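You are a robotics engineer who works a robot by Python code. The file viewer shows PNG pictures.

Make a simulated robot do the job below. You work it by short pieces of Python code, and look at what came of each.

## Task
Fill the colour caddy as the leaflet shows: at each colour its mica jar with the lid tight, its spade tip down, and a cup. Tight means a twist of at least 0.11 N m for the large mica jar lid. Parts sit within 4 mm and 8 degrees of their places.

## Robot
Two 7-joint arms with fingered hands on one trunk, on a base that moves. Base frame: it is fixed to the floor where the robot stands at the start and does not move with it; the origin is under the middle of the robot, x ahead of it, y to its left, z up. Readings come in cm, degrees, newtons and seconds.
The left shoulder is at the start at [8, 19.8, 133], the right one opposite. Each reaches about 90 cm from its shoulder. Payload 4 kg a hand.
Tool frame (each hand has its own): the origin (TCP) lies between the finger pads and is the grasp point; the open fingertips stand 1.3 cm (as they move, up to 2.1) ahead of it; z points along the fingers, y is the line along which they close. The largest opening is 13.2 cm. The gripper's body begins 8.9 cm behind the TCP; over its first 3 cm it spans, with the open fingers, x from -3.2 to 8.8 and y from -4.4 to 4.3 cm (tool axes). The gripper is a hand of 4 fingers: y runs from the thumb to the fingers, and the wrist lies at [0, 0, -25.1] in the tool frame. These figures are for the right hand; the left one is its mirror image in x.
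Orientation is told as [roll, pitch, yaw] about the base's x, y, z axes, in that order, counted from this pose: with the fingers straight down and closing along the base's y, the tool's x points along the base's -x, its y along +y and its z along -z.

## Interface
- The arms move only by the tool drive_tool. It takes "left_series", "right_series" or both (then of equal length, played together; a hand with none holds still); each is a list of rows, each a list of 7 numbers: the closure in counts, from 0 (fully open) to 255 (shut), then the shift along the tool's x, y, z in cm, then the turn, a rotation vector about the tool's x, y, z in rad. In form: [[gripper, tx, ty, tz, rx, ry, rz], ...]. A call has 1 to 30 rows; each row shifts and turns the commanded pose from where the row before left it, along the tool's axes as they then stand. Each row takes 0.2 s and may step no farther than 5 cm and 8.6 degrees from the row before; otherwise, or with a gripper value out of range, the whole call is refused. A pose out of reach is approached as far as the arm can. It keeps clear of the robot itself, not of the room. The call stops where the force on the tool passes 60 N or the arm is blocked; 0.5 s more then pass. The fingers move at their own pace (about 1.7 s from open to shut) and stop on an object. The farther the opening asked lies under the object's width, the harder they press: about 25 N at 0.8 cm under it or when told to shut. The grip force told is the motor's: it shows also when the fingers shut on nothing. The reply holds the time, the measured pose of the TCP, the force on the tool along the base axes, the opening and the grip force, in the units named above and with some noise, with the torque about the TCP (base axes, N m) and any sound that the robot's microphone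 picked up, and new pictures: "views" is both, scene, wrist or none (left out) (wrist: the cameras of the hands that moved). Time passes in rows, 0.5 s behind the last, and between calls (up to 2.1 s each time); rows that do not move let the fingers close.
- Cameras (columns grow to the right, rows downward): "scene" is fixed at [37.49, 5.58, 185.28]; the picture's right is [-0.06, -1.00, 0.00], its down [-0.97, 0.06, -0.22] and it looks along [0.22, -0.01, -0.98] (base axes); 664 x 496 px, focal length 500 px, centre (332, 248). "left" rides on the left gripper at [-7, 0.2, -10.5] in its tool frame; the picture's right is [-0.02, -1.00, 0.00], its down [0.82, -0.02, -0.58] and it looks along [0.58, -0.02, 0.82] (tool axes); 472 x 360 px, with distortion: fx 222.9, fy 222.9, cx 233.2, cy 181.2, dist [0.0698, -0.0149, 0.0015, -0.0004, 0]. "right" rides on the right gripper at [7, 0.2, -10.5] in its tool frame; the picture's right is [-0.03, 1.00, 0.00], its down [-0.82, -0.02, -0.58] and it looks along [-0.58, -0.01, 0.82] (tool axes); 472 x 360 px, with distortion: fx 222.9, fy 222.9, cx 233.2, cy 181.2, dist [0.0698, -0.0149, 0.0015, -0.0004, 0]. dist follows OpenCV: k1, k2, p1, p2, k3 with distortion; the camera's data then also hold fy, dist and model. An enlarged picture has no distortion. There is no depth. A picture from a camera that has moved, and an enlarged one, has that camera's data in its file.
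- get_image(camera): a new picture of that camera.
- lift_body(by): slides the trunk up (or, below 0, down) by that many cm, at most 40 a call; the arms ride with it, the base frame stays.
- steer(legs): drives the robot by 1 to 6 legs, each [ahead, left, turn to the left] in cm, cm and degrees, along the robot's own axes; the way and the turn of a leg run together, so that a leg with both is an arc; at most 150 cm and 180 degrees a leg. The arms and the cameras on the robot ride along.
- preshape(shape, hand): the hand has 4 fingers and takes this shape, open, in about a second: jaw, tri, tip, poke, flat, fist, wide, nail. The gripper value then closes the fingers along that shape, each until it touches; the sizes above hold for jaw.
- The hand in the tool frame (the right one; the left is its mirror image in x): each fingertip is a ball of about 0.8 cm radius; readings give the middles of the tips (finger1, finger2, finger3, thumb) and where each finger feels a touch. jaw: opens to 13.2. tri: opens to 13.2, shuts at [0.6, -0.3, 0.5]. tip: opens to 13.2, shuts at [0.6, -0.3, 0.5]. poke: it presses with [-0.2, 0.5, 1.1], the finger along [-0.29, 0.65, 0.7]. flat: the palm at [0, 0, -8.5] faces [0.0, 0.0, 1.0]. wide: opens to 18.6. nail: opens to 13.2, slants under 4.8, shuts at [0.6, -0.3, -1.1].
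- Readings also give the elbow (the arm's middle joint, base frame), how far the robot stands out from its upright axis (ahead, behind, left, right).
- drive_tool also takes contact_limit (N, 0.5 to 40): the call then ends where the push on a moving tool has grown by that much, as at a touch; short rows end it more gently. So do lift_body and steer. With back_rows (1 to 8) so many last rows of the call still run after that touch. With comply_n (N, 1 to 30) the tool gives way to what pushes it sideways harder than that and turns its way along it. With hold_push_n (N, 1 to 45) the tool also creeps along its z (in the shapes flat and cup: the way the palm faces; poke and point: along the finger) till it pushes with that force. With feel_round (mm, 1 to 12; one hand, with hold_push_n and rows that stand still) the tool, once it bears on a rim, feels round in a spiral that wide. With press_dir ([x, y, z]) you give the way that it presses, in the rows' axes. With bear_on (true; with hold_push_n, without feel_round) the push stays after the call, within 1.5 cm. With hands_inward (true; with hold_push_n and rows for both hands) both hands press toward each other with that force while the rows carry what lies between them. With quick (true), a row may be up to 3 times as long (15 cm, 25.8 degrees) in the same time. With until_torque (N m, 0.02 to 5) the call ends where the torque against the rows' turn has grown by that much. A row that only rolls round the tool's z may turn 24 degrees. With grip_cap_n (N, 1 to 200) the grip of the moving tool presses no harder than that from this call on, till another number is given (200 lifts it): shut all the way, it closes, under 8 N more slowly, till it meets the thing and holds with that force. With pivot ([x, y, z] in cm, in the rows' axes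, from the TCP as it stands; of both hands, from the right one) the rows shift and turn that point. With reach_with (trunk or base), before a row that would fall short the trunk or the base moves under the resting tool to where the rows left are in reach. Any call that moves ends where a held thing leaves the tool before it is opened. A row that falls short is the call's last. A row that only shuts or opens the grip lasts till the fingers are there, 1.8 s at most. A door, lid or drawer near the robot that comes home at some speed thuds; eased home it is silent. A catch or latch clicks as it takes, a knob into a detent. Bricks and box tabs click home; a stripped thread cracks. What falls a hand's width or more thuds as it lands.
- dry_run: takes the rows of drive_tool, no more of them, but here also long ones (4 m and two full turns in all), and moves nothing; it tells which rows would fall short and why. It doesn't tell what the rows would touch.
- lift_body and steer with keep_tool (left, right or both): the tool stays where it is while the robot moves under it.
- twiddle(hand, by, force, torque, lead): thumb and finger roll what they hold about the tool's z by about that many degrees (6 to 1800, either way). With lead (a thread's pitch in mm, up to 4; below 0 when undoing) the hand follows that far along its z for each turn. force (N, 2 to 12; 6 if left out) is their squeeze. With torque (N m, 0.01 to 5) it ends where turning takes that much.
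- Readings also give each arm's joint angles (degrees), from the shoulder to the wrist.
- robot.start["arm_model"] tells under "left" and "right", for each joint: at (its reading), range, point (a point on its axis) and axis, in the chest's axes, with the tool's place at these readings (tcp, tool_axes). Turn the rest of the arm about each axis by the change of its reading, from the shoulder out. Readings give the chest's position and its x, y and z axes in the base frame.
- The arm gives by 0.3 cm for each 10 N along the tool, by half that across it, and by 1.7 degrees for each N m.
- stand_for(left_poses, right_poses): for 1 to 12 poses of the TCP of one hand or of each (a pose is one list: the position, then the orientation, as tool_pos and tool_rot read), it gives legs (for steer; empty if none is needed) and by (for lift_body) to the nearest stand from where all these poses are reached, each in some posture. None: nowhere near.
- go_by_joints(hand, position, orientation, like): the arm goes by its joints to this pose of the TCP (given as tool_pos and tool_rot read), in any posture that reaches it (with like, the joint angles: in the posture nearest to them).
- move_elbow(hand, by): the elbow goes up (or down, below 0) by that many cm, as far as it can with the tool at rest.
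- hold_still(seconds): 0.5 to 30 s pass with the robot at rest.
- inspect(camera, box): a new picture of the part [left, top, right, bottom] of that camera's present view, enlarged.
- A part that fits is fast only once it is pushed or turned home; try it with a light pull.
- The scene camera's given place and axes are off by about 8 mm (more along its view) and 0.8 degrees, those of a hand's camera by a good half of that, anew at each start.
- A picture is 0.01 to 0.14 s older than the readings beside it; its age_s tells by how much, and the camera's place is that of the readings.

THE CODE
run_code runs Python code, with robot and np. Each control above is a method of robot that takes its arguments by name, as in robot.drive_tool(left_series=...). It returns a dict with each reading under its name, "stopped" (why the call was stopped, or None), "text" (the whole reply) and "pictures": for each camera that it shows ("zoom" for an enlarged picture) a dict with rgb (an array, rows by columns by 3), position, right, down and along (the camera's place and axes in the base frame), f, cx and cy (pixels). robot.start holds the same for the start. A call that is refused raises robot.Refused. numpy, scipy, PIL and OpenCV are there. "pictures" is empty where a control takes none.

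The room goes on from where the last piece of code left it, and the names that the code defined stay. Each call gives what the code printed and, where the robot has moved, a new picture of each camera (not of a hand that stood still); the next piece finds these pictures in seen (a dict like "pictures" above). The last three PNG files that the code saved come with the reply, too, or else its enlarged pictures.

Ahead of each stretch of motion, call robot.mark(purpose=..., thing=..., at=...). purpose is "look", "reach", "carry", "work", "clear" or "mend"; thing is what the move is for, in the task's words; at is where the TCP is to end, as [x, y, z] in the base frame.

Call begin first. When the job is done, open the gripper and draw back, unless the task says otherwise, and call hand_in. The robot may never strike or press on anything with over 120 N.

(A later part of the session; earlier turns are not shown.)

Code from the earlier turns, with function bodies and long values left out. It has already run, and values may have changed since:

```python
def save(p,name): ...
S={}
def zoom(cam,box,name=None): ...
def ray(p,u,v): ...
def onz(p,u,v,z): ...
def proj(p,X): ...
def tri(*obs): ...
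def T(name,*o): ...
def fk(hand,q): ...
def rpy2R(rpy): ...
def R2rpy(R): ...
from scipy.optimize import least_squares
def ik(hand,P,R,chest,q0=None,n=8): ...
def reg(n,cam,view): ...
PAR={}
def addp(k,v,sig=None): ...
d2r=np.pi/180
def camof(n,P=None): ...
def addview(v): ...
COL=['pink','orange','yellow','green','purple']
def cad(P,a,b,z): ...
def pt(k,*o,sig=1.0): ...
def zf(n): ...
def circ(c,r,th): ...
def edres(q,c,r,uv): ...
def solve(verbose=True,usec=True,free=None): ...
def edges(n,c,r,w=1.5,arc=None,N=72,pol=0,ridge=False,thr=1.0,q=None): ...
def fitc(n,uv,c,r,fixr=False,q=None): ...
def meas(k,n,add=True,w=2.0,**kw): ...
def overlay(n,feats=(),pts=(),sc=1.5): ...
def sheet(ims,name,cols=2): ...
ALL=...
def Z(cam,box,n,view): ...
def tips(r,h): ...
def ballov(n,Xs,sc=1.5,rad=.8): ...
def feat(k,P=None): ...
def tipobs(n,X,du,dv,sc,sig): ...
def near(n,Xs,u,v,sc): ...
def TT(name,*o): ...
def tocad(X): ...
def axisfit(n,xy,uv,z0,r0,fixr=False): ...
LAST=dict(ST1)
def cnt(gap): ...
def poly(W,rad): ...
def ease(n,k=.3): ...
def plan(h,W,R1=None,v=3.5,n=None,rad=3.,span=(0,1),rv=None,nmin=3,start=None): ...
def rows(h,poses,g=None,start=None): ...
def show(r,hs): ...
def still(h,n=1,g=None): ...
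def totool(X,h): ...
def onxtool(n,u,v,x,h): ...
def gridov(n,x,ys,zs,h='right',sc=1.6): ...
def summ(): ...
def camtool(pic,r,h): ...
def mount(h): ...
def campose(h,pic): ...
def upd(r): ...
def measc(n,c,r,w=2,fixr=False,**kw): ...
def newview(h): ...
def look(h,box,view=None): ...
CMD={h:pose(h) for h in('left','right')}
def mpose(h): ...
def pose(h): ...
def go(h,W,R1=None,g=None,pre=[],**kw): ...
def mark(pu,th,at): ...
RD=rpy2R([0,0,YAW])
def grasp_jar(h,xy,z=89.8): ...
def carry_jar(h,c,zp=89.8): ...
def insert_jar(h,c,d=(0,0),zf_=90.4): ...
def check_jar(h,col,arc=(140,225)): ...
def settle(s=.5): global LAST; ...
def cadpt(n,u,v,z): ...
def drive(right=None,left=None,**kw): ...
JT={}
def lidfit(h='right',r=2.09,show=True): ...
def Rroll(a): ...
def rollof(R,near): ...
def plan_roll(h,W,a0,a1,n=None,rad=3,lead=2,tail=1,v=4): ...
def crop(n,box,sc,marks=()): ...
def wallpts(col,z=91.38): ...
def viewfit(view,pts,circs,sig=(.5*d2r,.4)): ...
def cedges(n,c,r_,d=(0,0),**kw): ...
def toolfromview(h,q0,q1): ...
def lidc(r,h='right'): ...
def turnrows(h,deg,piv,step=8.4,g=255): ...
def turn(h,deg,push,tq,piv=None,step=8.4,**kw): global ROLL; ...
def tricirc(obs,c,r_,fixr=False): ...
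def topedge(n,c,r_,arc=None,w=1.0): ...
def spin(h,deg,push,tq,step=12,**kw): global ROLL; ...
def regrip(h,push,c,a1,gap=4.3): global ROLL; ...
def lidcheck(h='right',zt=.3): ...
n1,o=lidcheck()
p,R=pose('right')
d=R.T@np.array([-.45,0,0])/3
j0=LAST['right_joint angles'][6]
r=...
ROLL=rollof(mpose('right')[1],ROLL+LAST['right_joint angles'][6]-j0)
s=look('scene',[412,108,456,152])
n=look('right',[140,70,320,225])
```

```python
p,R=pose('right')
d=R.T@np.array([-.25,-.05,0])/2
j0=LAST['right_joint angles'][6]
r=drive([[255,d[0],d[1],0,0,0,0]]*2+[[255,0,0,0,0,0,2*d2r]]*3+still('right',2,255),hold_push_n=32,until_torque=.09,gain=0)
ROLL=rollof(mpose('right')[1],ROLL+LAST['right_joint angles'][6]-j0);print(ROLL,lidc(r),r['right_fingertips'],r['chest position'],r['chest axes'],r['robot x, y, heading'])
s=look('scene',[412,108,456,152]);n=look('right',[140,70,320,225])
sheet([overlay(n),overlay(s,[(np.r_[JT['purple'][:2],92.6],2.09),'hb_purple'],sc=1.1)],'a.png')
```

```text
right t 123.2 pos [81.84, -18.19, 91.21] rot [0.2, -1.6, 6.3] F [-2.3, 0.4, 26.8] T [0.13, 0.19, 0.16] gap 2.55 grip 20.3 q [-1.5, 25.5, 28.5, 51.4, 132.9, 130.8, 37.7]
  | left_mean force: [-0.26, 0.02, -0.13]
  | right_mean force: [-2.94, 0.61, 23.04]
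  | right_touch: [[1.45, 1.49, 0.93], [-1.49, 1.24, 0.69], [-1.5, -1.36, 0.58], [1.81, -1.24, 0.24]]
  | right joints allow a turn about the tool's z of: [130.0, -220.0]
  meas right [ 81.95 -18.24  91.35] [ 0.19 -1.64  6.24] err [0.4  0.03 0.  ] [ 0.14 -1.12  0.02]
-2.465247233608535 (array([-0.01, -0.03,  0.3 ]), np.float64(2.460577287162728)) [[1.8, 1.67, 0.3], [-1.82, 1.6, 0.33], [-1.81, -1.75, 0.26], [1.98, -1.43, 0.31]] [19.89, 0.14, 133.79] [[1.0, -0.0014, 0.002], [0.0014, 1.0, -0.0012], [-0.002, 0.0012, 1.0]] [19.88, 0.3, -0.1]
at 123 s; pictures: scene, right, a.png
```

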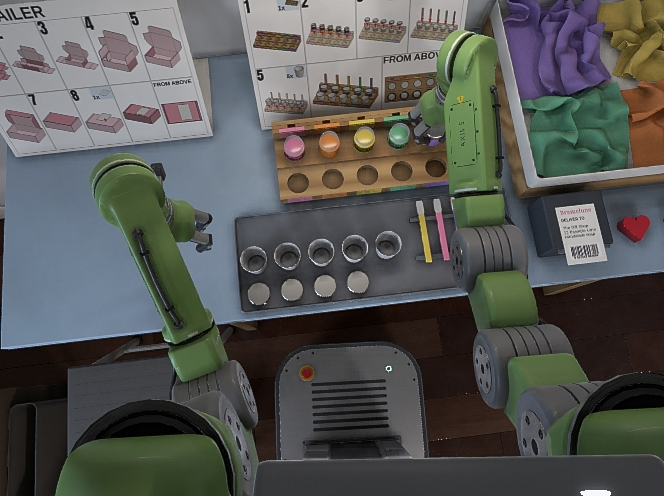

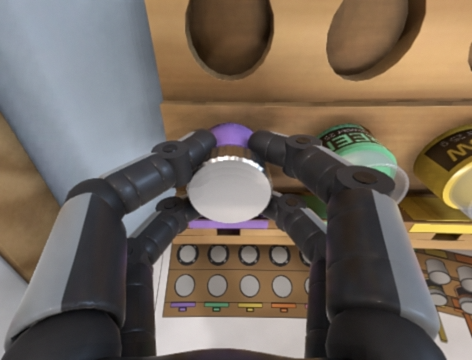

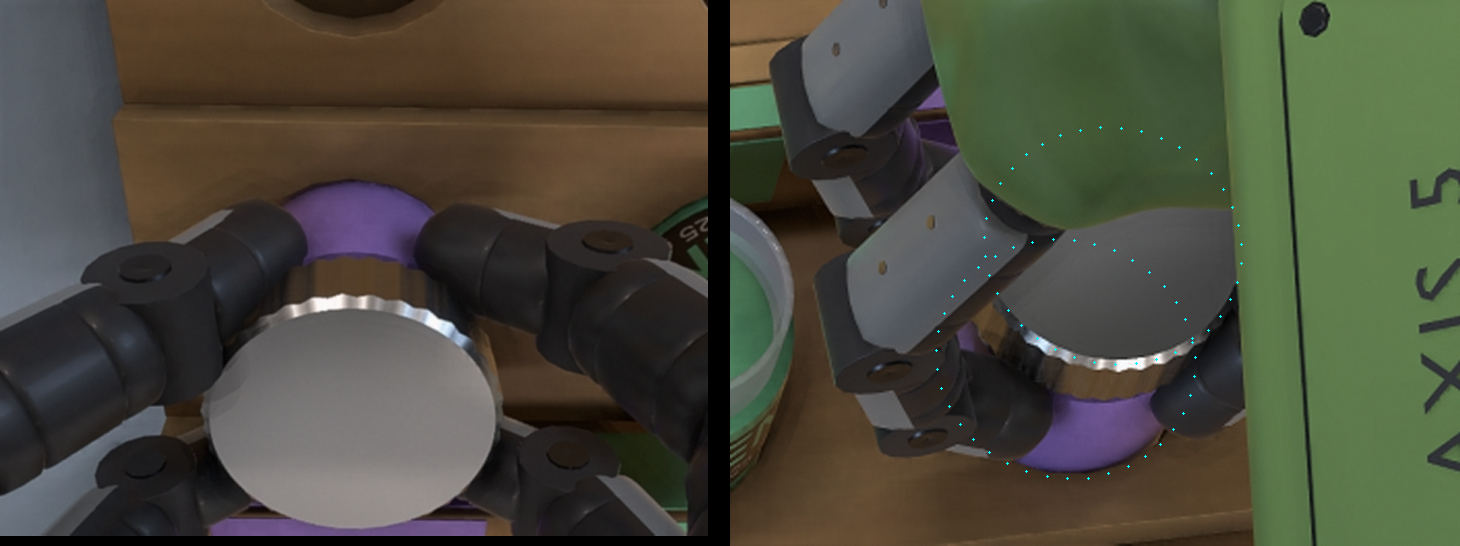

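```python
def release(h,push,dxy=(0,0),gap=4.3):
    p,R=pose(h);st=(p-[0,0,.05*push],R);CMD[h]=st;p1=p+[dxy[0],dxy[1],.1]
    return rows(h,[(p1,R)],255,start=st)+still(h,1,cnt(gap)),(p1,R)
def to_lid(i,push,dxy):
    global ROLL
    s=look('scene',[235,265,375,315]);c,_=meas('lid_%d'%i,s,pol=-1,add=False,w=1.2)
    assert np.linalg.norm(c[:2]-PAR['lid_%d'%i])<.3
    t=np.r_[PAR['lid_%d'%i],88.2]
    rr,st=release('right',push,dxy)
    mark('clear','mica jar',st[0]+[0,0,3])
    r=drive(rr,gain=0);CMD['right']=(np.r_[.5*(pose('right')[0][:2]+mpose('right')[0][:2]),mpose('right')[0][2]],mpose('right')[1])
    p=pose('right')[0];mark('reach','lid',np.r_[t[:2],86.65])
    u=(p[:2]-t[:2]);u/=np.linalg.norm(u)
    W=[np.r_[p[:2],96],np.r_[t[:2]+u*1.0,94.5],t+[0,0,3],t]
    n=max(13,int(np.ceil(abs(ROLL)/8.4))+4)
    P_=plan_roll('right',W,ROLL,0,rad=[2,2.5,1],lead=1,tail=2,n=n)
    # blend out what tilt is left
    P_[0]=(P_[0][0],pose('right')[1])
    r=drive(rows('right',P_,cnt(4.2)),gain=.6);ROLL=0;print(t)
    n=look('right',[150,85,310,205]);p,R=mpose('right')
    c,_=measc(n,np.r_[PAR['lid_%d'%i],86.44],2.1,pol=-1,w=2);print('lid - tool',(c-p)[:2])
    return n,(c-p)[:2]
n,dl=to_lid(3,26.8,(.35,0))
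s=look('scene',[380,105,460,190])
for k in ['hf_green','hf_purple']: meas(k,s,pol=1,add=False)
sheet([overlay(n,ALL),overlay(s,ALL,sc=1.1)],'a.png')
```

```text
lid_3 z116 d [-0.03  0.01] r 2.20 n 54 72 rms 0.12
right t 124.8 pos [82.01, -18.23, 91.04] rot [0.1, -0.7, 6.2] F [0.6, 1.1, 0.1] T [0.0, -0.01, 0.0] gap 4.34 grip 0.1 q [-1.6, 25.4, 28.8, 51.0, 132.1, 131.7, 37.4]
  | right joints allow a turn about the tool's z of: [140.0, -220.0]
  meas right [ 81.98 -18.2   90.9 ] [ 0.09 -0.73  6.09] err [ 0.08  0.07 -0.55] [-0.06 -0.23 -0.12]
right t 127.8 pos [52.31, -0.87, 88.32] rot [-0.1, 0.0, 3.9] F [0.1, -0.1, -0.5] T [0.01, 0.01, -0.04] gap 4.17 grip 0.1 q [-37.9, -26.3, 45.9, 95.9, 113.3, 155.6, 57.3]
  | right joints allow a turn about the tool's z of: [120.0, -250.0]
  meas right [52.53 -1.14 88.35] [-0.22  0.17  3.88] err [ 0.08 -0.13  0.15] [-0.23  0.16  0.1 ]
[52.45 -1.01 88.2 ]
  measc z117 [52.46 -1.11 86.44] r 2.10 n 63 66
lid - tool [-0.07  0.03]
hf_green z118 d [ 0.08 -0.02] r 2.24 n 72 72 rms 0.04
hf_purple z118 d [ 0.1  -0.02] r 2.24 n 72 72 rms 0.04
at 128 s; pictures: scene, right, a.png
```

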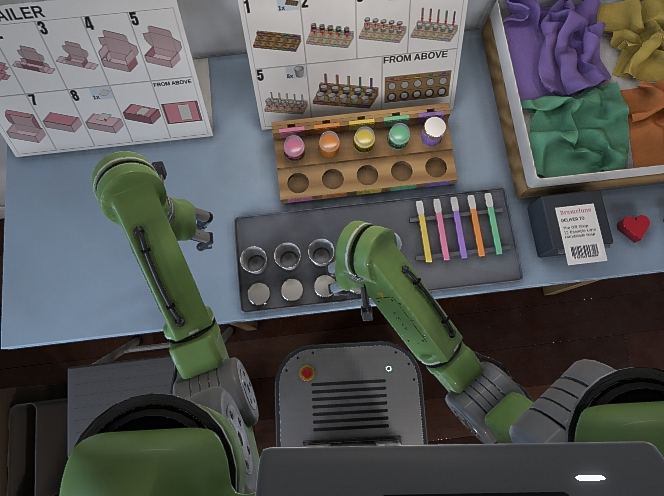

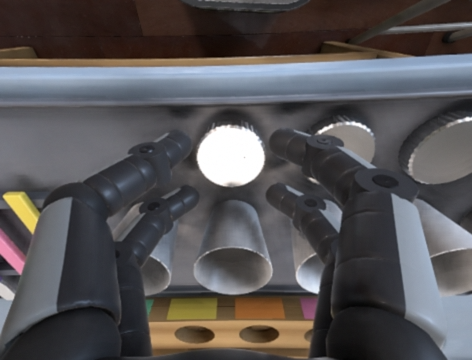

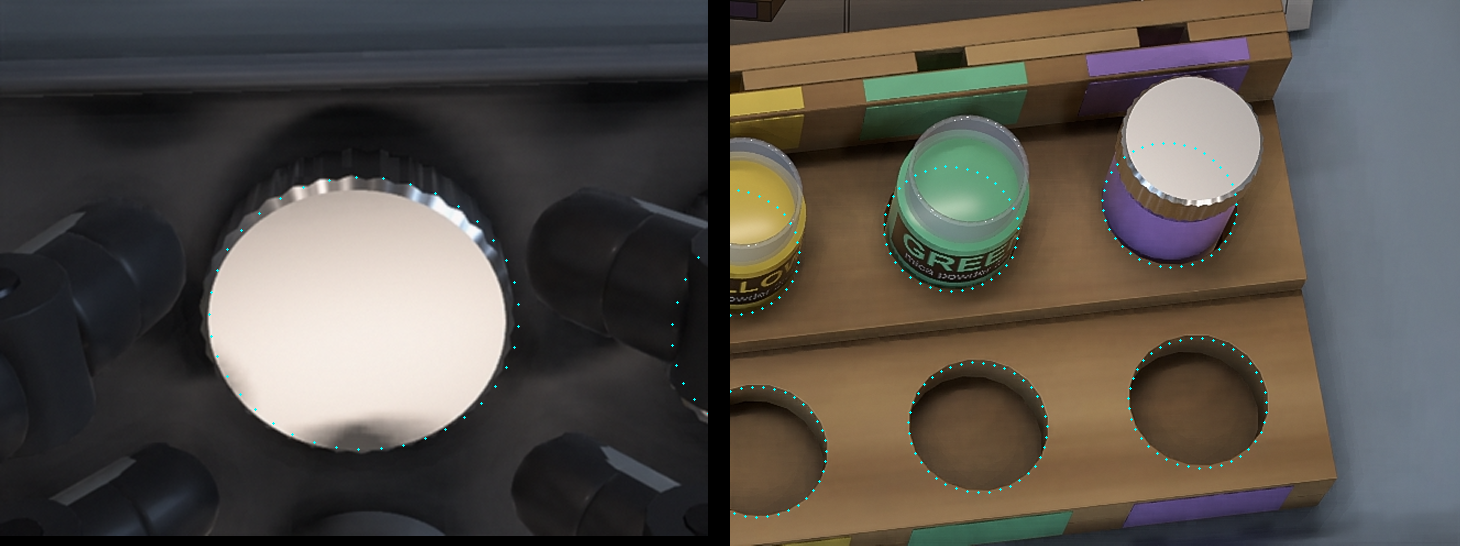

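```python
def updcaddy(cols=COL):
    a=look('scene',[275,150,385,215]);b=look('scene',[350,140,460,205]);E=[]
    for c in cols:
        n=a if c in COL[:3] else b;cc,rr=feat('hf_'+c);uv=edges(n,cc,rr,w=1.8,pol=1,thr=3)
        if len(uv)<30: continue
        c2,r2,e=fitc(n,uv,cc,rr,fixr=True)
        if (abs(e)<.2).sum()>45: E.append((c,n,uv[abs(e)<.2]))
    def f(x):
        P=dict(PAR);P['caddy']=x;return np.concatenate([edres(camof(n),*feat('hf_'+c,P),uv)/zf(n) for c,n,uv in E]+[[(x[2]-PAR['caddy'][2])/d2r*.3]])
    old=PAR['caddy'].copy();PAR['caddy']=least_squares(f,old,loss='cauchy',f_scale=.1).x
    print('caddy',[e[0] for e in E],PAR['caddy'][:2],PAR['caddy'][2]/d2r,'moved',(PAR['caddy']-old)[:2])
def updjar(c):
    h=feat('hb_'+c)[0];u,v=proj(camof('s0'),np.r_[h[:2],92.4])[0];n=look('scene',[u-28,v-21,u+28,v+21])
    q=camof(n);im=np.asarray(S[n]['rgb'],float)
    # outer edge of the rim on the far half, against the wall
    best=None
    cc,rr=measc(n,np.r_[h[:2],92.42],1.8,ridge=True,w=.8,fixr=True)
    print(c,'rim - hole',(cc-h)[:2]);return n,cc
updcaddy()
nj,cj=updjar('green')
p=pose('right')[0];t=np.r_[p[:2]+(mpose('right')[0]-p)[:2]*.5+dl,86.68]
r=drive(rows('right',plan('right',[t],RD,n=3))+still('right',1,255),grip_cap_n=13,gain=0)
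print(lidc(r),r['right_fingertips'])
x,o=lidfit(show=False)
sheet([o,overlay(nj,[(cj,1.8)],sc=1.1)],'a.png')
```

```text
caddy ['pink', 'orange', 'yellow', 'green', 'purple'] [81.03 -3.85] 3.9546730649201103 moved [0.05 0.  ]
  measc z121 [ 81.52 -11.05  92.42] r 1.80 n 37 41
green rim - hole [-0.01 -0.02]
right t 129.6 pos [52.4, -0.93, 86.85] rot [-0.1, 0.0, 4.0] F [0.1, 0.5, 3.7] T [-0.04, 0.02, 0.0] gap 2.69 grip 7.8 q [-37.9, -25.1, 41.9, 96.5, 118.6, 149.4, 62.5]
  | right_touch: [[1.7, 2.03, 1.0], [-1.6, 2.16, 0.86], [-1.63, -1.91, 0.97], [1.67, -1.82, 0.93]]
  | right joints allow a turn about the tool's z of: [120.0, -250.0]
  meas right [52.37 -1.   86.83] [-0.06  0.01  3.87] err [-0.08  0.08  0.15] [-0.07  0.01  0.09]
(array([-0.11,  0.07,  0.3 ]), np.float64(2.884240190942664)) [[1.76, 2.25, 0.44], [-1.84, 2.39, 0.48], [-1.86, -2.21, 0.56], [1.82, -2.09, 0.58]]
lid top in tool [-0.06  0.14  0.24] tilt [0.34 0.88] inl 77 90
at 130 s; pictures: scene, right, a.png
```

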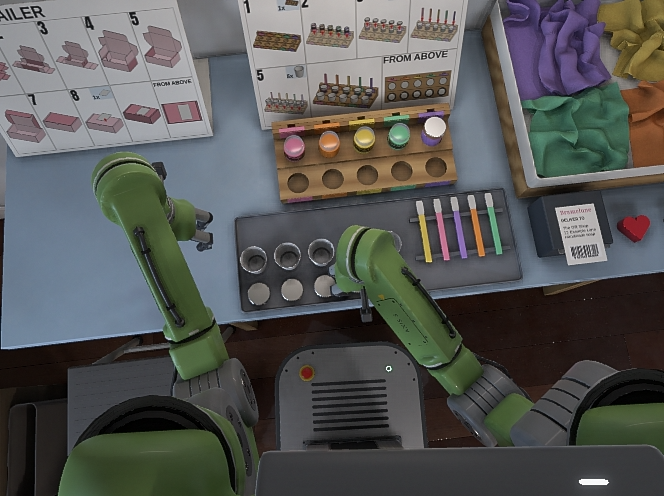

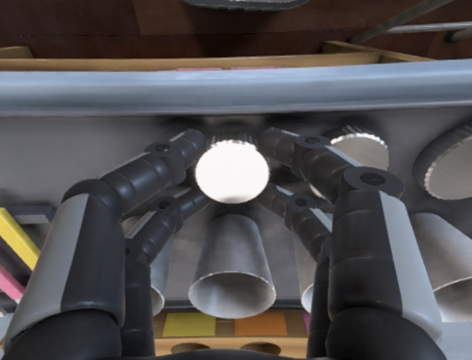

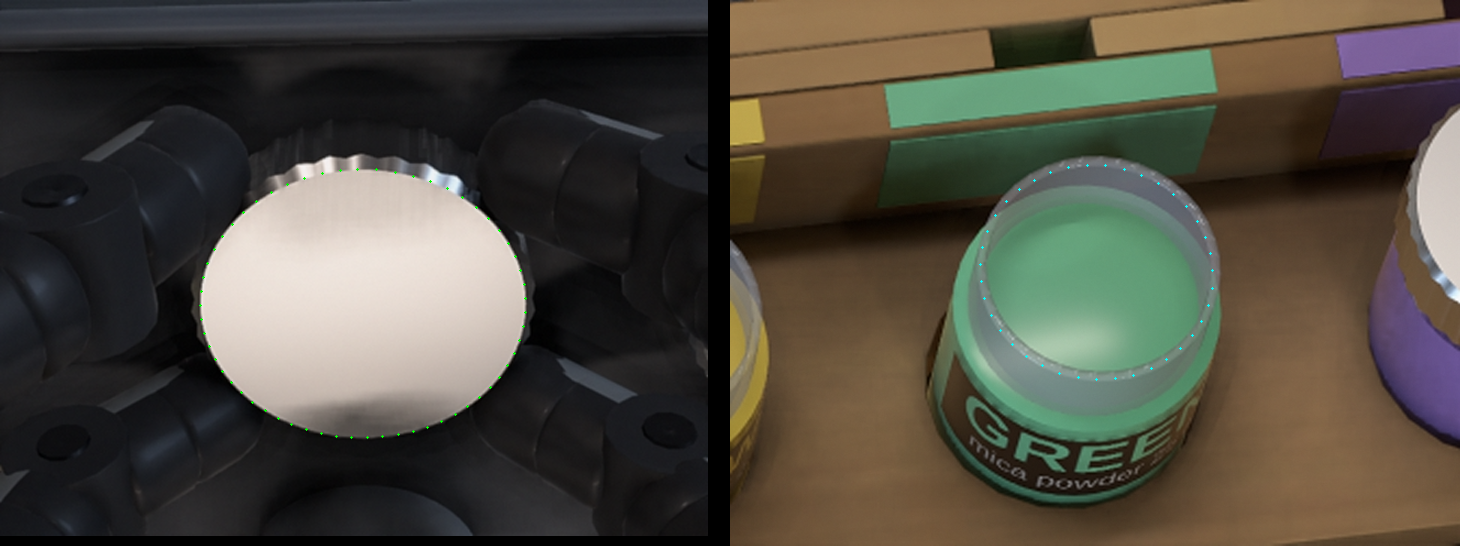

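```python
def carry_lid(cj,off,A0=-90,corr=(.05,.12)):
    global ROLL
    t=np.r_[cj[:2]-np.array(corr),94.2]-Rroll(A0)@np.r_[off[:2],0];p=pose('right')[0]
    P0=[(p+[0,0,.25],RD),(p+[0,0,.7],RD)];CMD_=CMD['right'];CMD['right']=P0[-1]
    P_=P0+plan_roll('right',[np.r_[p[:2],95],np.r_[t[:2],96],t],0,A0,rad=[3,1.7],lead=2,tail=2,n=17);CMD['right']=CMD_
    mark('carry','lid',np.r_[t[:2],93.1])
    r=drive(rows('right',P_));ROLL=A0;print(t,lidc(r),r['right_fingertips']);return r
r=carry_lid(cj,[-.05,.05])
def scenelid(c,z):
    h=feat('hb_'+c)[0];u,v=proj(camof('s0'),np.r_[h[:2],92.4])[0];return look('scene',[u-28,v-25,u+28,v+19])
x,o=lidfit(show=False);p,R=mpose('right');print('lid top world',p+R@x[:3])
s=scenelid('green',0);n=look('right',[110,40,350,225])
sheet([o,overlay(s,[(np.r_[cj[:2],p[2]-x[2]],2.1),(cj,1.87)],sc=1.1),overlay(n,[(cj,1.87),(cj-[0,0,1.5],2.05),'hb_green','hf_green'],wallpts('green'))],'a.png')
```

```text
right t 133.9 pos [81.38, -11.28, 94.17] rot [0.2, 0.0, 93.9] F [0.9, -0.2, 0.0] T [0.01, -0.03, 0.0] gap 2.52 grip 13.3 q [-9.1, 21.5, 51.4, 29.5, 134.1, 128.3, -40.8]
  | right_touch: [[1.48, 1.55, 0.35], [-1.52, 1.7, 0.38], [-1.53, -1.49, 0.25], [1.43, -1.39, 0.4]]
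  | right joints allow a turn about the tool's z of: [220.0, -140.0]
  meas right [ 81.49 -11.25  94.12] [ 0.2   0.04 93.81] err [-0.03 -0.03 -0.08] [-0.05  0.2   0.04]
[ 81.52 -11.22  94.2 ] (array([-0.01,  0.06,  0.3 ]), np.float64(2.6471927291471093)) [[1.81, 1.97, 0.38], [-1.83, 1.99, 0.39], [-1.86, -1.83, 0.48], [1.92, -1.76, 0.39]]
lid top in tool [ 0.11  0.16 -0.1 ] tilt [-0.08 -2.81] inl 41 86
lid top world [ 81.34 -11.37  94.22]
at 134 s; pictures: scene, right, a.png
```

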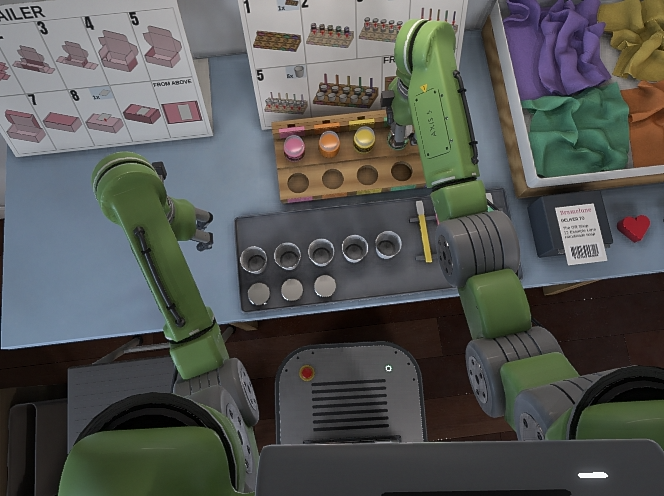

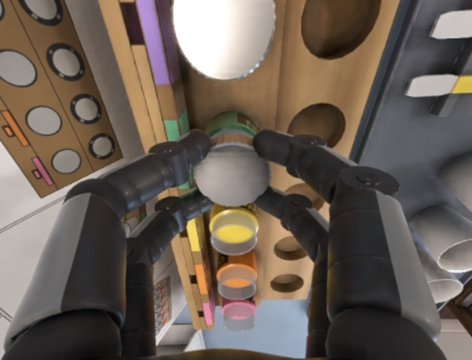

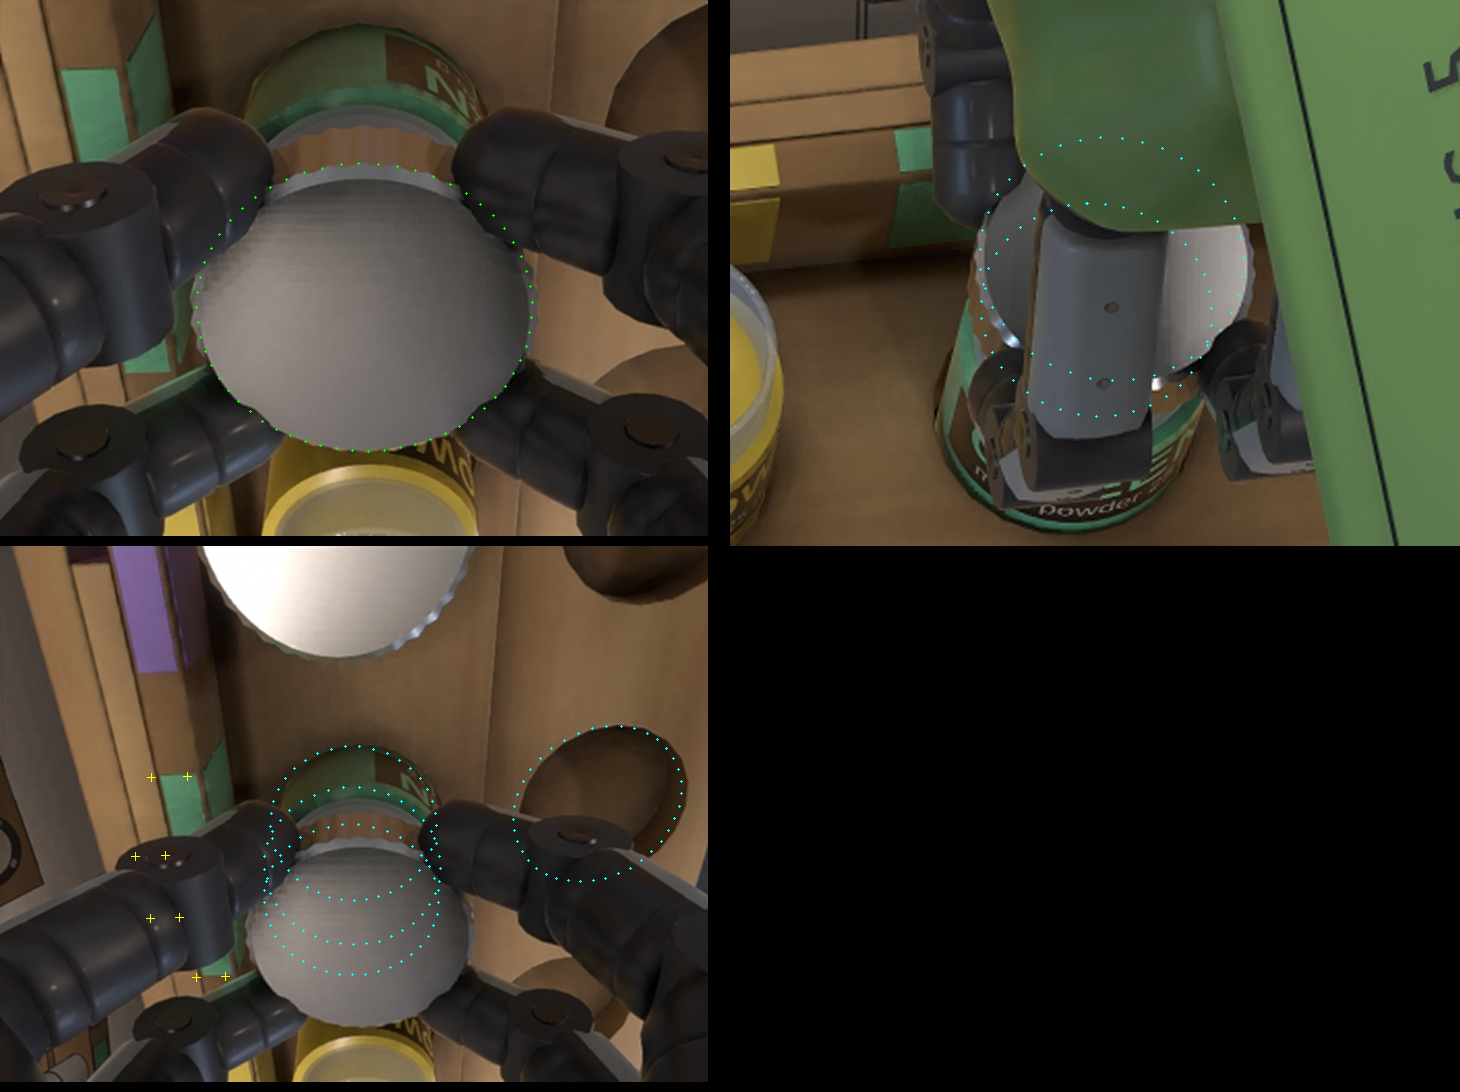

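```python
def set_lid(d):
    p,R=pose('right');d=np.r_[d,0]
    r=go('right',[p+d+[0,0,-.25],np.r_[(p+d)[:2],92.7]],Rroll(ROLL),n=5,rad=.1,contact_limit=3,gain=0)
    print(lidc(r),r['right_fingertips']);return r
r=set_lid([.07,.07])
s=scenelid('green',0);n=look('right',[150,85,310,205]);p,R=mpose('right')
sheet([overlay(n),overlay(s,[(np.r_[cj[:2],p[2]-.1],2.1)],sc=1.1)],'a.png')
```

```text
right t 135.5 pos [81.57, -11.06, 93.05] rot [-0.1, 0.0, 94.0] F [0.1, 1.4, -0.3] T [0.01, -0.01, -0.03] gap 2.52 grip 14.1 q [-9.2, 21.7, 49.5, 30.1, 135.3, 126.4, -39.5]
STOPPED: stopped in row 5 (right hand): the force on the tool changed by as much as was asked; the commanded pose now lies on the row's line, as far along as the tool got
  | right_touch: [[1.5, 1.59, 0.32], [-1.45, 1.72, 0.26], [-1.48, -1.46, 0.23], [1.48, -1.4, 0.48]]
  | right joints allow a turn about the tool's z of: [220.0, -140.0]
  | stopped in row 5 (right hand): the force on the tool changed by as much as was asked; the commanded pose now lies on the row's line, as far along as the tool got
  meas right [ 81.48 -11.03  93.1 ] [ 0.05  0.01 93.98] err [-0.1   0.12  0.  ] [-0.01  0.03  0.2 ]
(array([-0.01,  0.06,  0.3 ]), np.float64(2.6471927291471093)) [[1.81, 1.97, 0.38], [-1.83, 1.99, 0.39], [-1.86, -1.83, 0.48], [1.92, -1.76, 0.39]]
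at 136 s; pictures: scene, right, a.png
```

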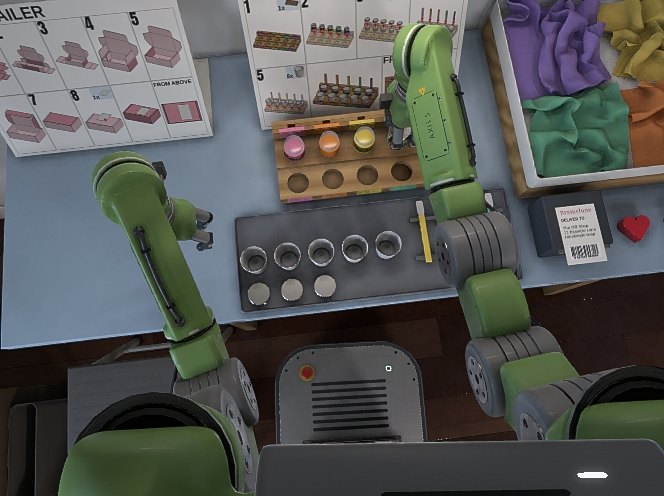

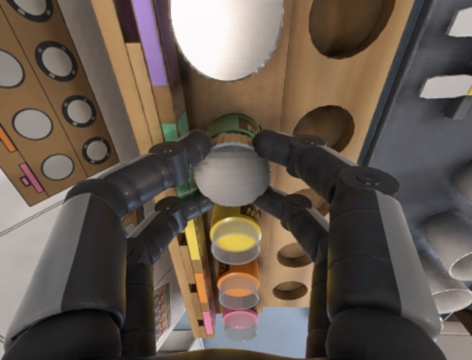

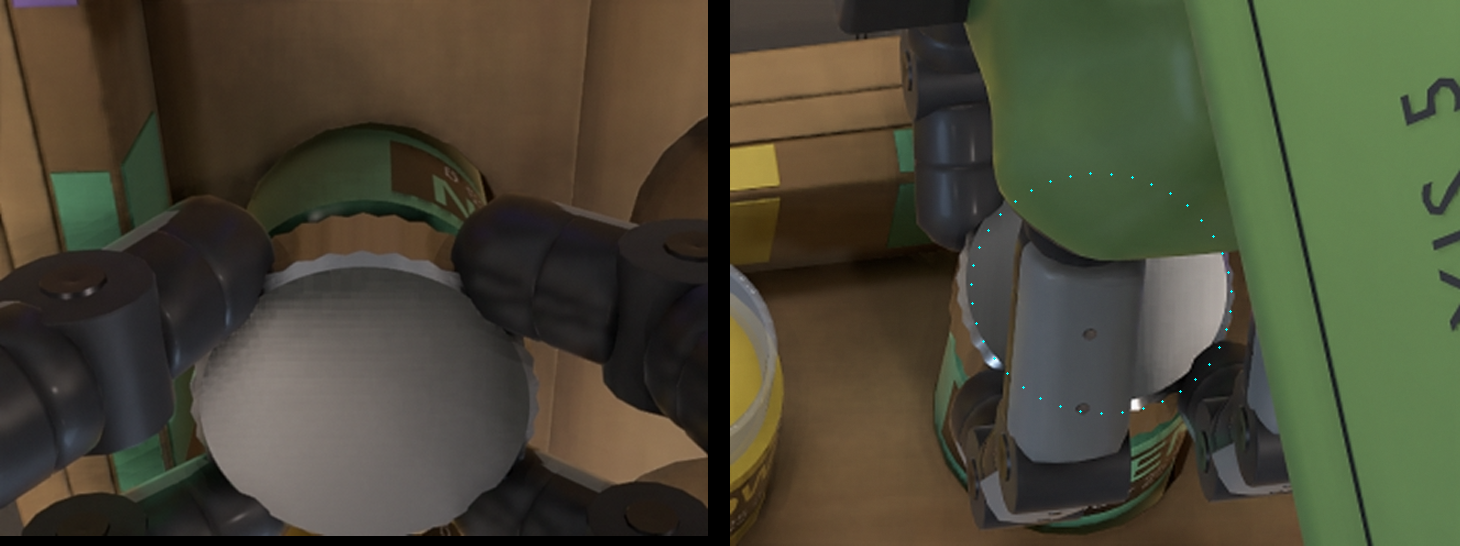

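```python
def radial(c): 
    u=np.array(c[:2])-[28,-19.7];return np.r_[u/np.linalg.norm(u),0]
def stroke(deg,push,tq,step,shift=(0,0,0),pre=1,post=0):
    global ROLL
    h='right';n=int(np.ceil(abs(deg)/step));j0=LAST[h+'_joint angles'][6];d=pose(h)[1].T@np.array(shift)/max(pre,1)
    kw={} if tq is None else {'until_torque':tq}
    r=drive([[255,float(d[0]),float(d[1]),0,0,0,0]]*pre+[[255,0,0,0,0,0,deg/n*d2r]]*n+still(h,post,255),hold_push_n=push,gain=0,**kw)
    ROLL=rollof(mpose(h)[1],ROLL+LAST[h+'_joint angles'][6]-j0);print('roll',ROLL,'lid in tool',lidc(r),r[h+'_fingertips']);return r
mark('work','lid on the green mica jar',np.r_[cj[:2],92.7])
r=stroke(210,7,.07,15,-.2*radial(cj))
s=scenelid('green',0);n=look('right',[150,85,310,205]);p,R=mpose('right')
sheet([overlay(n),overlay(s,[(np.r_[cj[:2],p[2]-.1],2.1)],sc=1.1)],'a.png')
```

```text
right t 138.9 pos [81.32, -11.06, 92.74] rot [0.1, 0.1, -115.9] F [0.7, -1.5, 5.6] T [0.0, 0.05, 0.0] gap 2.48 grip 12.7 q [-9.2, 31.1, 18.7, 60.3, 124.7, 141.8, 159.8]
  | right_touch: [[1.55, 1.58, 0.27], [-1.49, 1.65, 0.35], [-1.42, -1.48, 0.45], [1.43, -1.45, 0.48]]
  | right joints allow a turn about the tool's z of: [10.0, -350.0]
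  meas right [ 81.44 -11.17  92.82] [   0.17    0.07 -115.95] err [ 0.05  0.02 -0.  ] [-0.01 -0.2   0.27]
roll 119.72878820418599 lid in tool (array([-0.05,  0.04,  0.3 ]), np.float64(2.6185161536569406)) [[1.78, 1.88, 0.41], [-1.83, 1.99, 0.39], [-1.86, -1.83, 0.48], [1.93, -1.7, 0.59]]
at 139 s; pictures: scene, right, a.png
```

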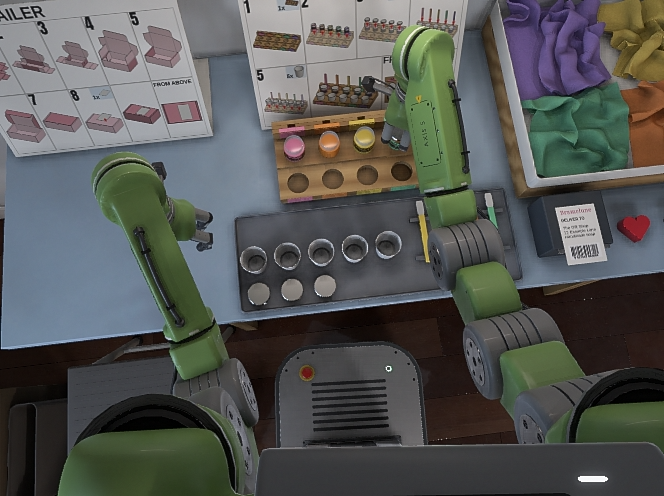

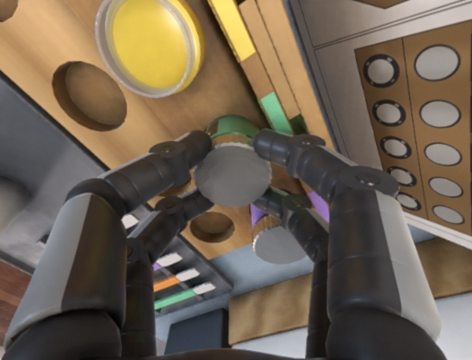

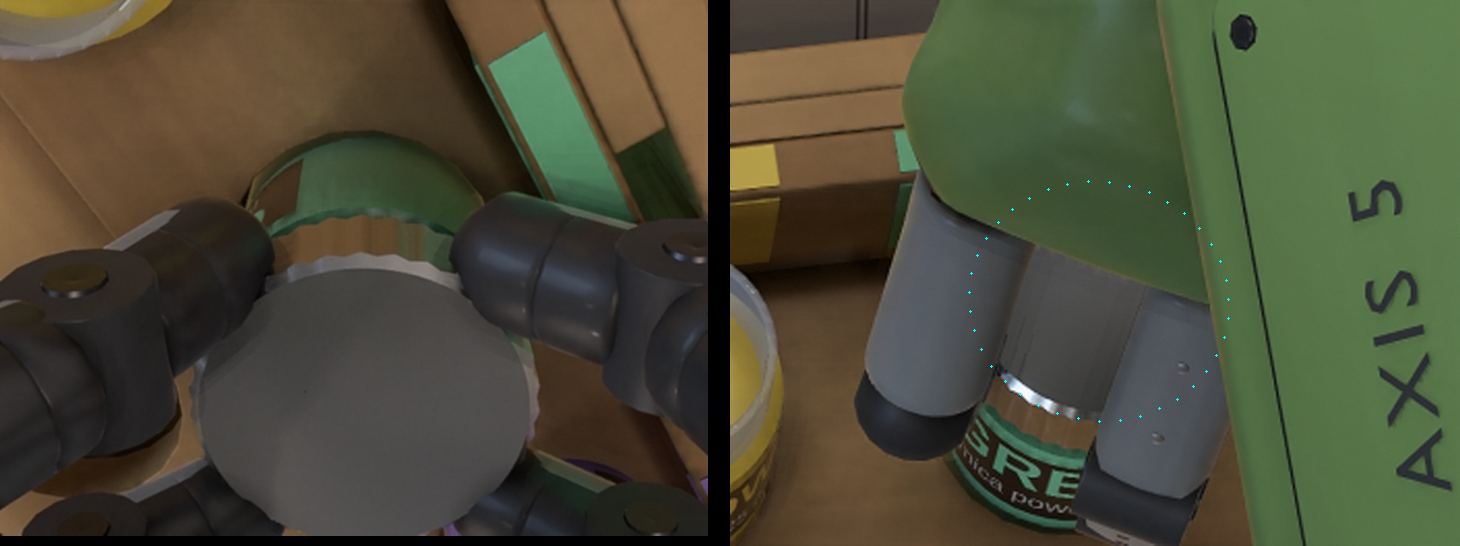

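```python
def regrip(h,push,c,a1,gap=4.3):
    global ROLL
    p,R=pose(h);st=(p-[0,0,.065*push],R);CMD[h]=st;p1=p+[0,0,.05]
    rr=rows(h,[(p1,R)],255,start=st)+still(h,1,cnt(gap))
    Ra=Rroll(ROLL-7);rr+=rows(h,[(np.array(c),Ra)],cnt(gap),start=(p1,R))
    d=a1-(ROLL-7);n=int(np.ceil(abs(d)/23.5));rr+=[[cnt(gap),0,0,0,0,0,d/n*d2r]]*n
    r=drive(**{h:rr},gain=.7);ROLL=a1;return r
def lidpos(h='right',ztop=92.8):
    # the lid's outline (knurled edge) with its height known
    n=look(h,[150,95,310,215]);p,R=mpose(h);c=np.r_[p[:2],ztop-.1]
    return n,c
r=regrip('right',5.6,np.r_[cj[:2]-[.1,.12],92.95],-175)
n1,o=lidcheck(zt=mpose('right')[0][2]-92.8);s=scenelid('green',0)
sheet([o,overlay(s,[(np.r_[cj[:2],92.8],2.1)],sc=1.1)],'a.png')
```

```text
right t 143.5 pos [81.38, -11.29, 93.1] rot [0.1, 0.2, 178.9] F [0.8, -0.4, -0.4] T [-0.02, 0.06, 0.01] gap 4.28 grip 0.1 q [-9.2, 19.8, 57.2, 20.9, 138.7, 120.6, -121.0]
  | right joints allow a turn about the tool's z of: [310.0, -50.0]
  meas right [ 81.31 -11.2   93.06] [  0.08   0.25 178.87] err [-0.11 -0.03  0.11] [-0.08 -0.25  0.09]
at 143 s; pictures: scene, right, a.png
```

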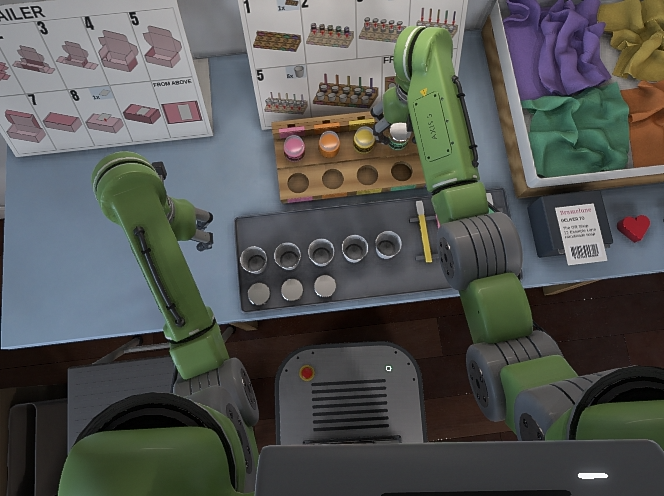

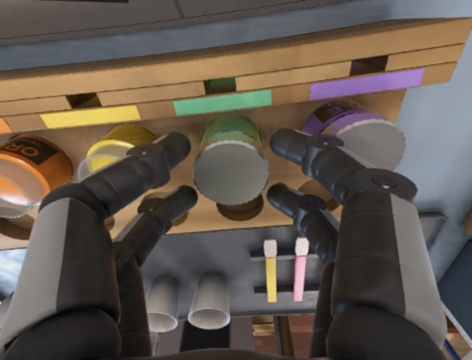

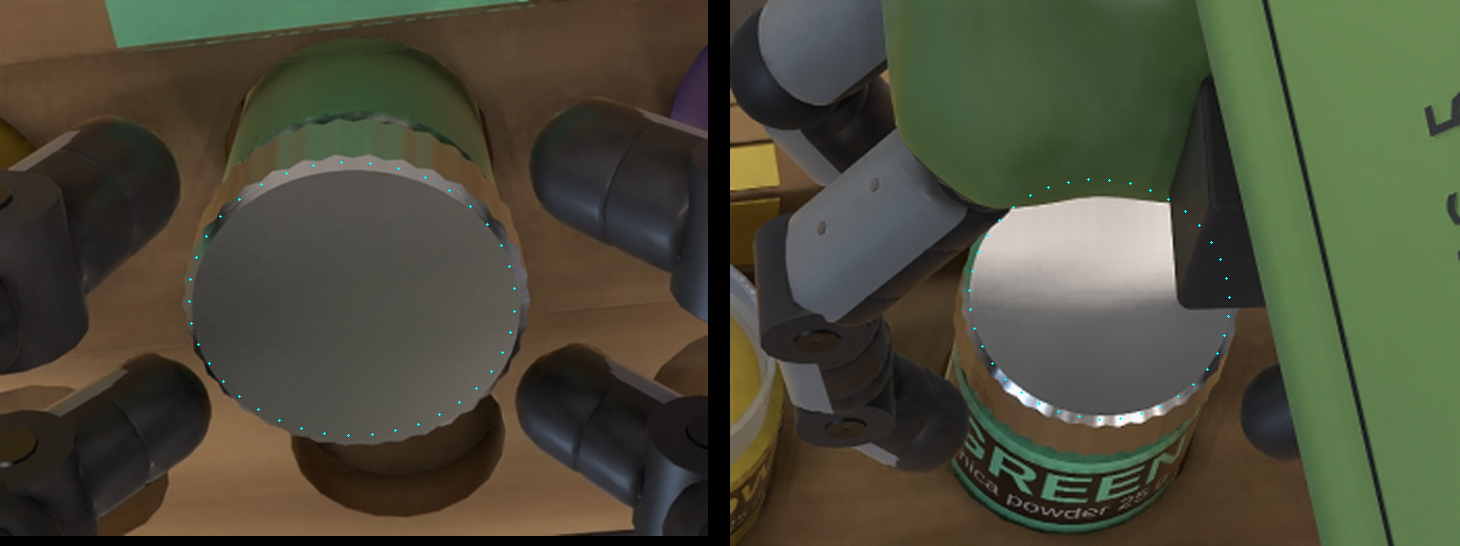

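```python
r=drive([[cnt(4.3),-.03,.05,.08,0,0,0]]+still('right',1,255),grip_cap_n=15,gain=0)
print(lidc(r),r['right_fingertips'])
r=stroke(255,12,.06,12,-.2*radial(cj))
s=scenelid('green',0);n=look('right',[150,85,310,205]);p,R=mpose('right')
sheet([overlay(n),overlay(s,[(np.r_[cj[:2],92.6],2.1)],sc=1.1)],'a.png')
```

```text
right t 145.0 pos [81.44, -11.27, 92.84] rot [-0.1, 0.3, 178.7] F [0.5, 0.2, 0.2] T [-0.02, -0.02, -0.02] gap 2.54 grip 15.2 q [-9.2, 19.7, 57.0, 21.1, 139.0, 120.2, -120.6]
  | right_touch: [[1.52, 1.6, 0.4], [-1.5, 1.46, 0.4], [-1.54, -1.55, 0.41], [1.56, -1.52, 0.44]]
  | right joints allow a turn about the tool's z of: [310.0, -50.0]
  meas right [ 81.35 -11.25  92.95] [  0.02   0.28 178.54] err [ 0.04 -0.01 -0.  ] [ 0.03 -0.1  -0.3 ]
(array([-0.05, -0.03,  0.3 ]), np.float64(2.6149497012391927)) [[1.73, 1.88, 0.44], [-1.81, 1.91, 0.38], [-1.83, -1.94, 0.34], [1.88, -1.8, 0.27]]
right t 150.5 pos [81.52, -11.3, 92.52] rot [0.3, 0.0, -75.7] F [-0.8, -0.1, 4.9] T [-0.02, 0.05, -0.01] gap 2.5 grip 14.9 q [-9.2, 29.5, 21.6, 57.6, 127.1, 138.6, 121.9]
STOPPED: stopped in row 23 (right hand): the torque grew by the amount asked; the commanded pose is now the measured one
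  | right_touch: [[1.51, 1.48, 0.41], [-1.54, 1.53, 0.36], [-1.53, -1.65, 0.4], [1.48, -1.46, 0.34]]
  | right joints allow a turn about the tool's z of: [50.0, -310.0]
  | stopped in row 23 (right hand): the torque grew by the amount asked; the commanded pose is now the measured one
  meas right [ 81.54 -11.2   92.64] [  0.2   -0.07 -75.67] err [0.42 0.07 0.  ] [ 0.03 -0.03 -0.09]
roll 79.4492315786631 lid in tool (array([-0.05, -0.03,  0.3 ]), np.float64(2.6149497012391927)) [[1.73, 1.88, 0.44], [-1.81, 1.91, 0.38], [-1.83, -1.94, 0.34], [1.88, -1.8, 0.27]]
at 151 s; pictures: scene, right, a.png
```

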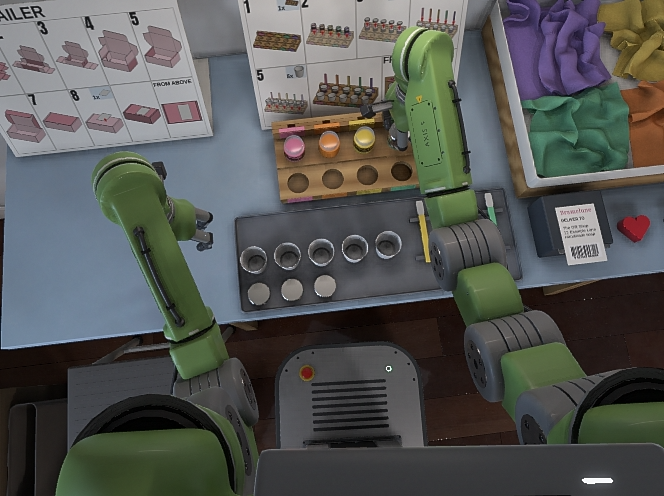

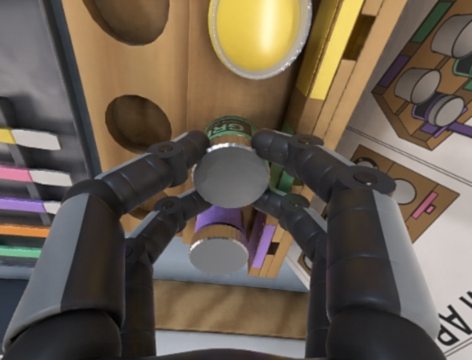

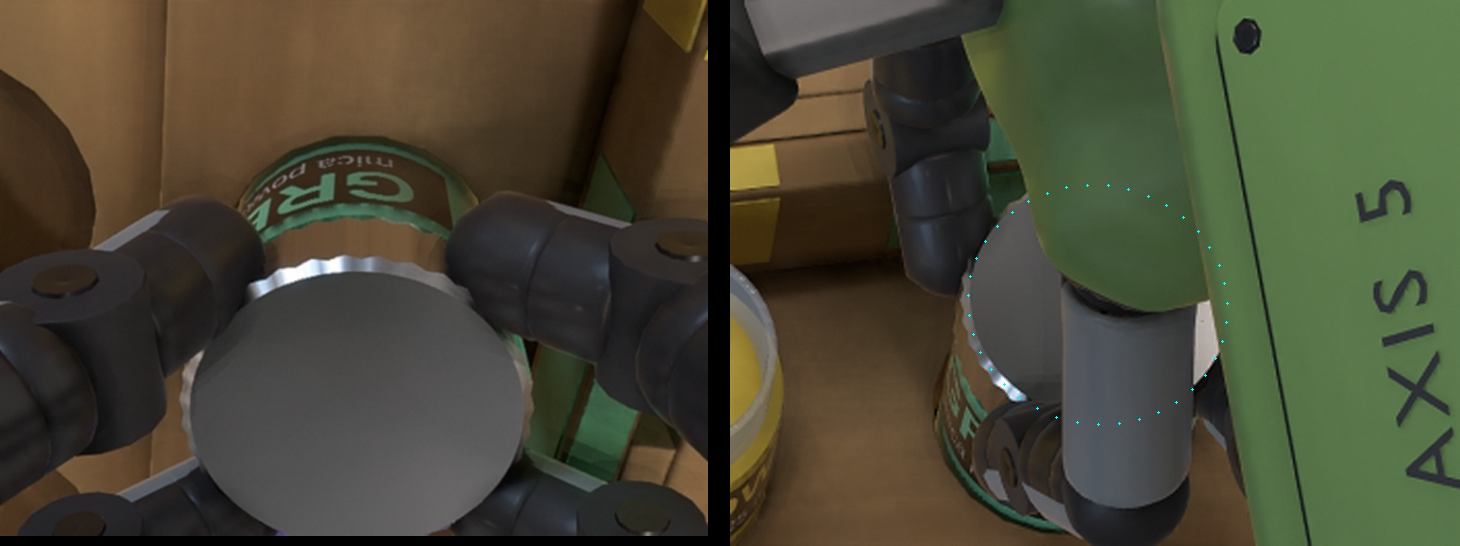

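```python
CMD['right']=mpose('right')
r=stroke(16,26,.21,2.7,-.55*radial(cj),pre=4,post=2,grip_cap_n=22)
s=scenelid('green',0);n=look('right',[150,85,310,205]);p,R=mpose('right')
sheet([overlay(n),overlay(s,[(np.r_[cj[:2],92.6],2.1)],sc=1.1)],'a.png')
```

```text
Traceback (most recent call last):
  File "code65", line 3, in <module>
    r=stroke(16,26,.21,2.7,-.55*radial(cj),pre=4,post=2,grip_cap_n=22)
TypeError: stroke() got an unexpected keyword argument 'grip_cap_n'
at 151 s; pictures: none, as the robot has not moved
```

```python
def stroke(deg,push,tq,step,shift=(0,0,0),pre=1,post=0,**kw):
    global ROLL
    h='right';n=int(np.ceil(abs(deg)/step));j0=LAST[h+'_joint angles'][6];d=pose(h)[1].T@np.array(shift)/max(pre,1)
    if tq is not None: kw['until_torque']=tq
    r=drive([[255,float(d[0]),float(d[1]),0,0,0,0]]*pre+[[255,0,0,0,0,0,deg/n*d2r]]*n+still(h,post,255),hold_push_n=push,gain=0,**kw)
    if r['stopped']: CMD[h]=mpose(h)
    ROLL=rollof(mpose(h)[1],ROLL+LAST[h+'_joint angles'][6]-j0);print('roll',ROLL,'lid in tool',lidc(r),r[h+'_fingertips']);return r
r=stroke(16,26,.21,2.7,-.55*radial(cj),pre=4,post=2,grip_cap_n=22)
s=scenelid('green',0);n=look('right',[150,85,310,205]);p,R=mpose('right')
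sheet([overlay(n),overlay(s,[(np.r_[cj[:2],92.6],2.1)],sc=1.1)],'a.png')
```

```text
right t 153.9 pos [81.06, -11.28, 92.19] rot [1.3, 0.2, -91.2] F [2.4, -0.6, 25.5] T [0.01, -0.02, 0.18] gap 2.61 grip 21.9 q [-9.1, 29.4, 19.0, 60.5, 127.8, 137.6, 138.1]
  | left_mean force: [-0.23, -0.02, -0.22]
  | right_mean force: [2.59, -0.45, 25.63]
  | right_touch: [[1.47, 1.64, 0.34], [-1.52, 1.62, 0.4], [-1.39, -1.41, 0.21], [1.6, -1.43, 0.34]]
  | right joints allow a turn about the tool's z of: [30.0, -330.0]
  meas right [ 81.2  -11.16  92.16] [  1.25   0.33 -91.25] err [0.2  0.13 0.  ] [ 0.32 -1.05  0.42]
roll 95.02968246740082 lid in tool (array([-0.03,  0.01,  0.3 ]), np.float64(2.586474787819878)) [[1.73, 1.88, 0.44], [-1.81, 1.91, 0.38], [-1.83, -1.83, 0.26], [1.92, -1.71, 0.27]]
at 154 s; pictures: scene, right, a.png
```

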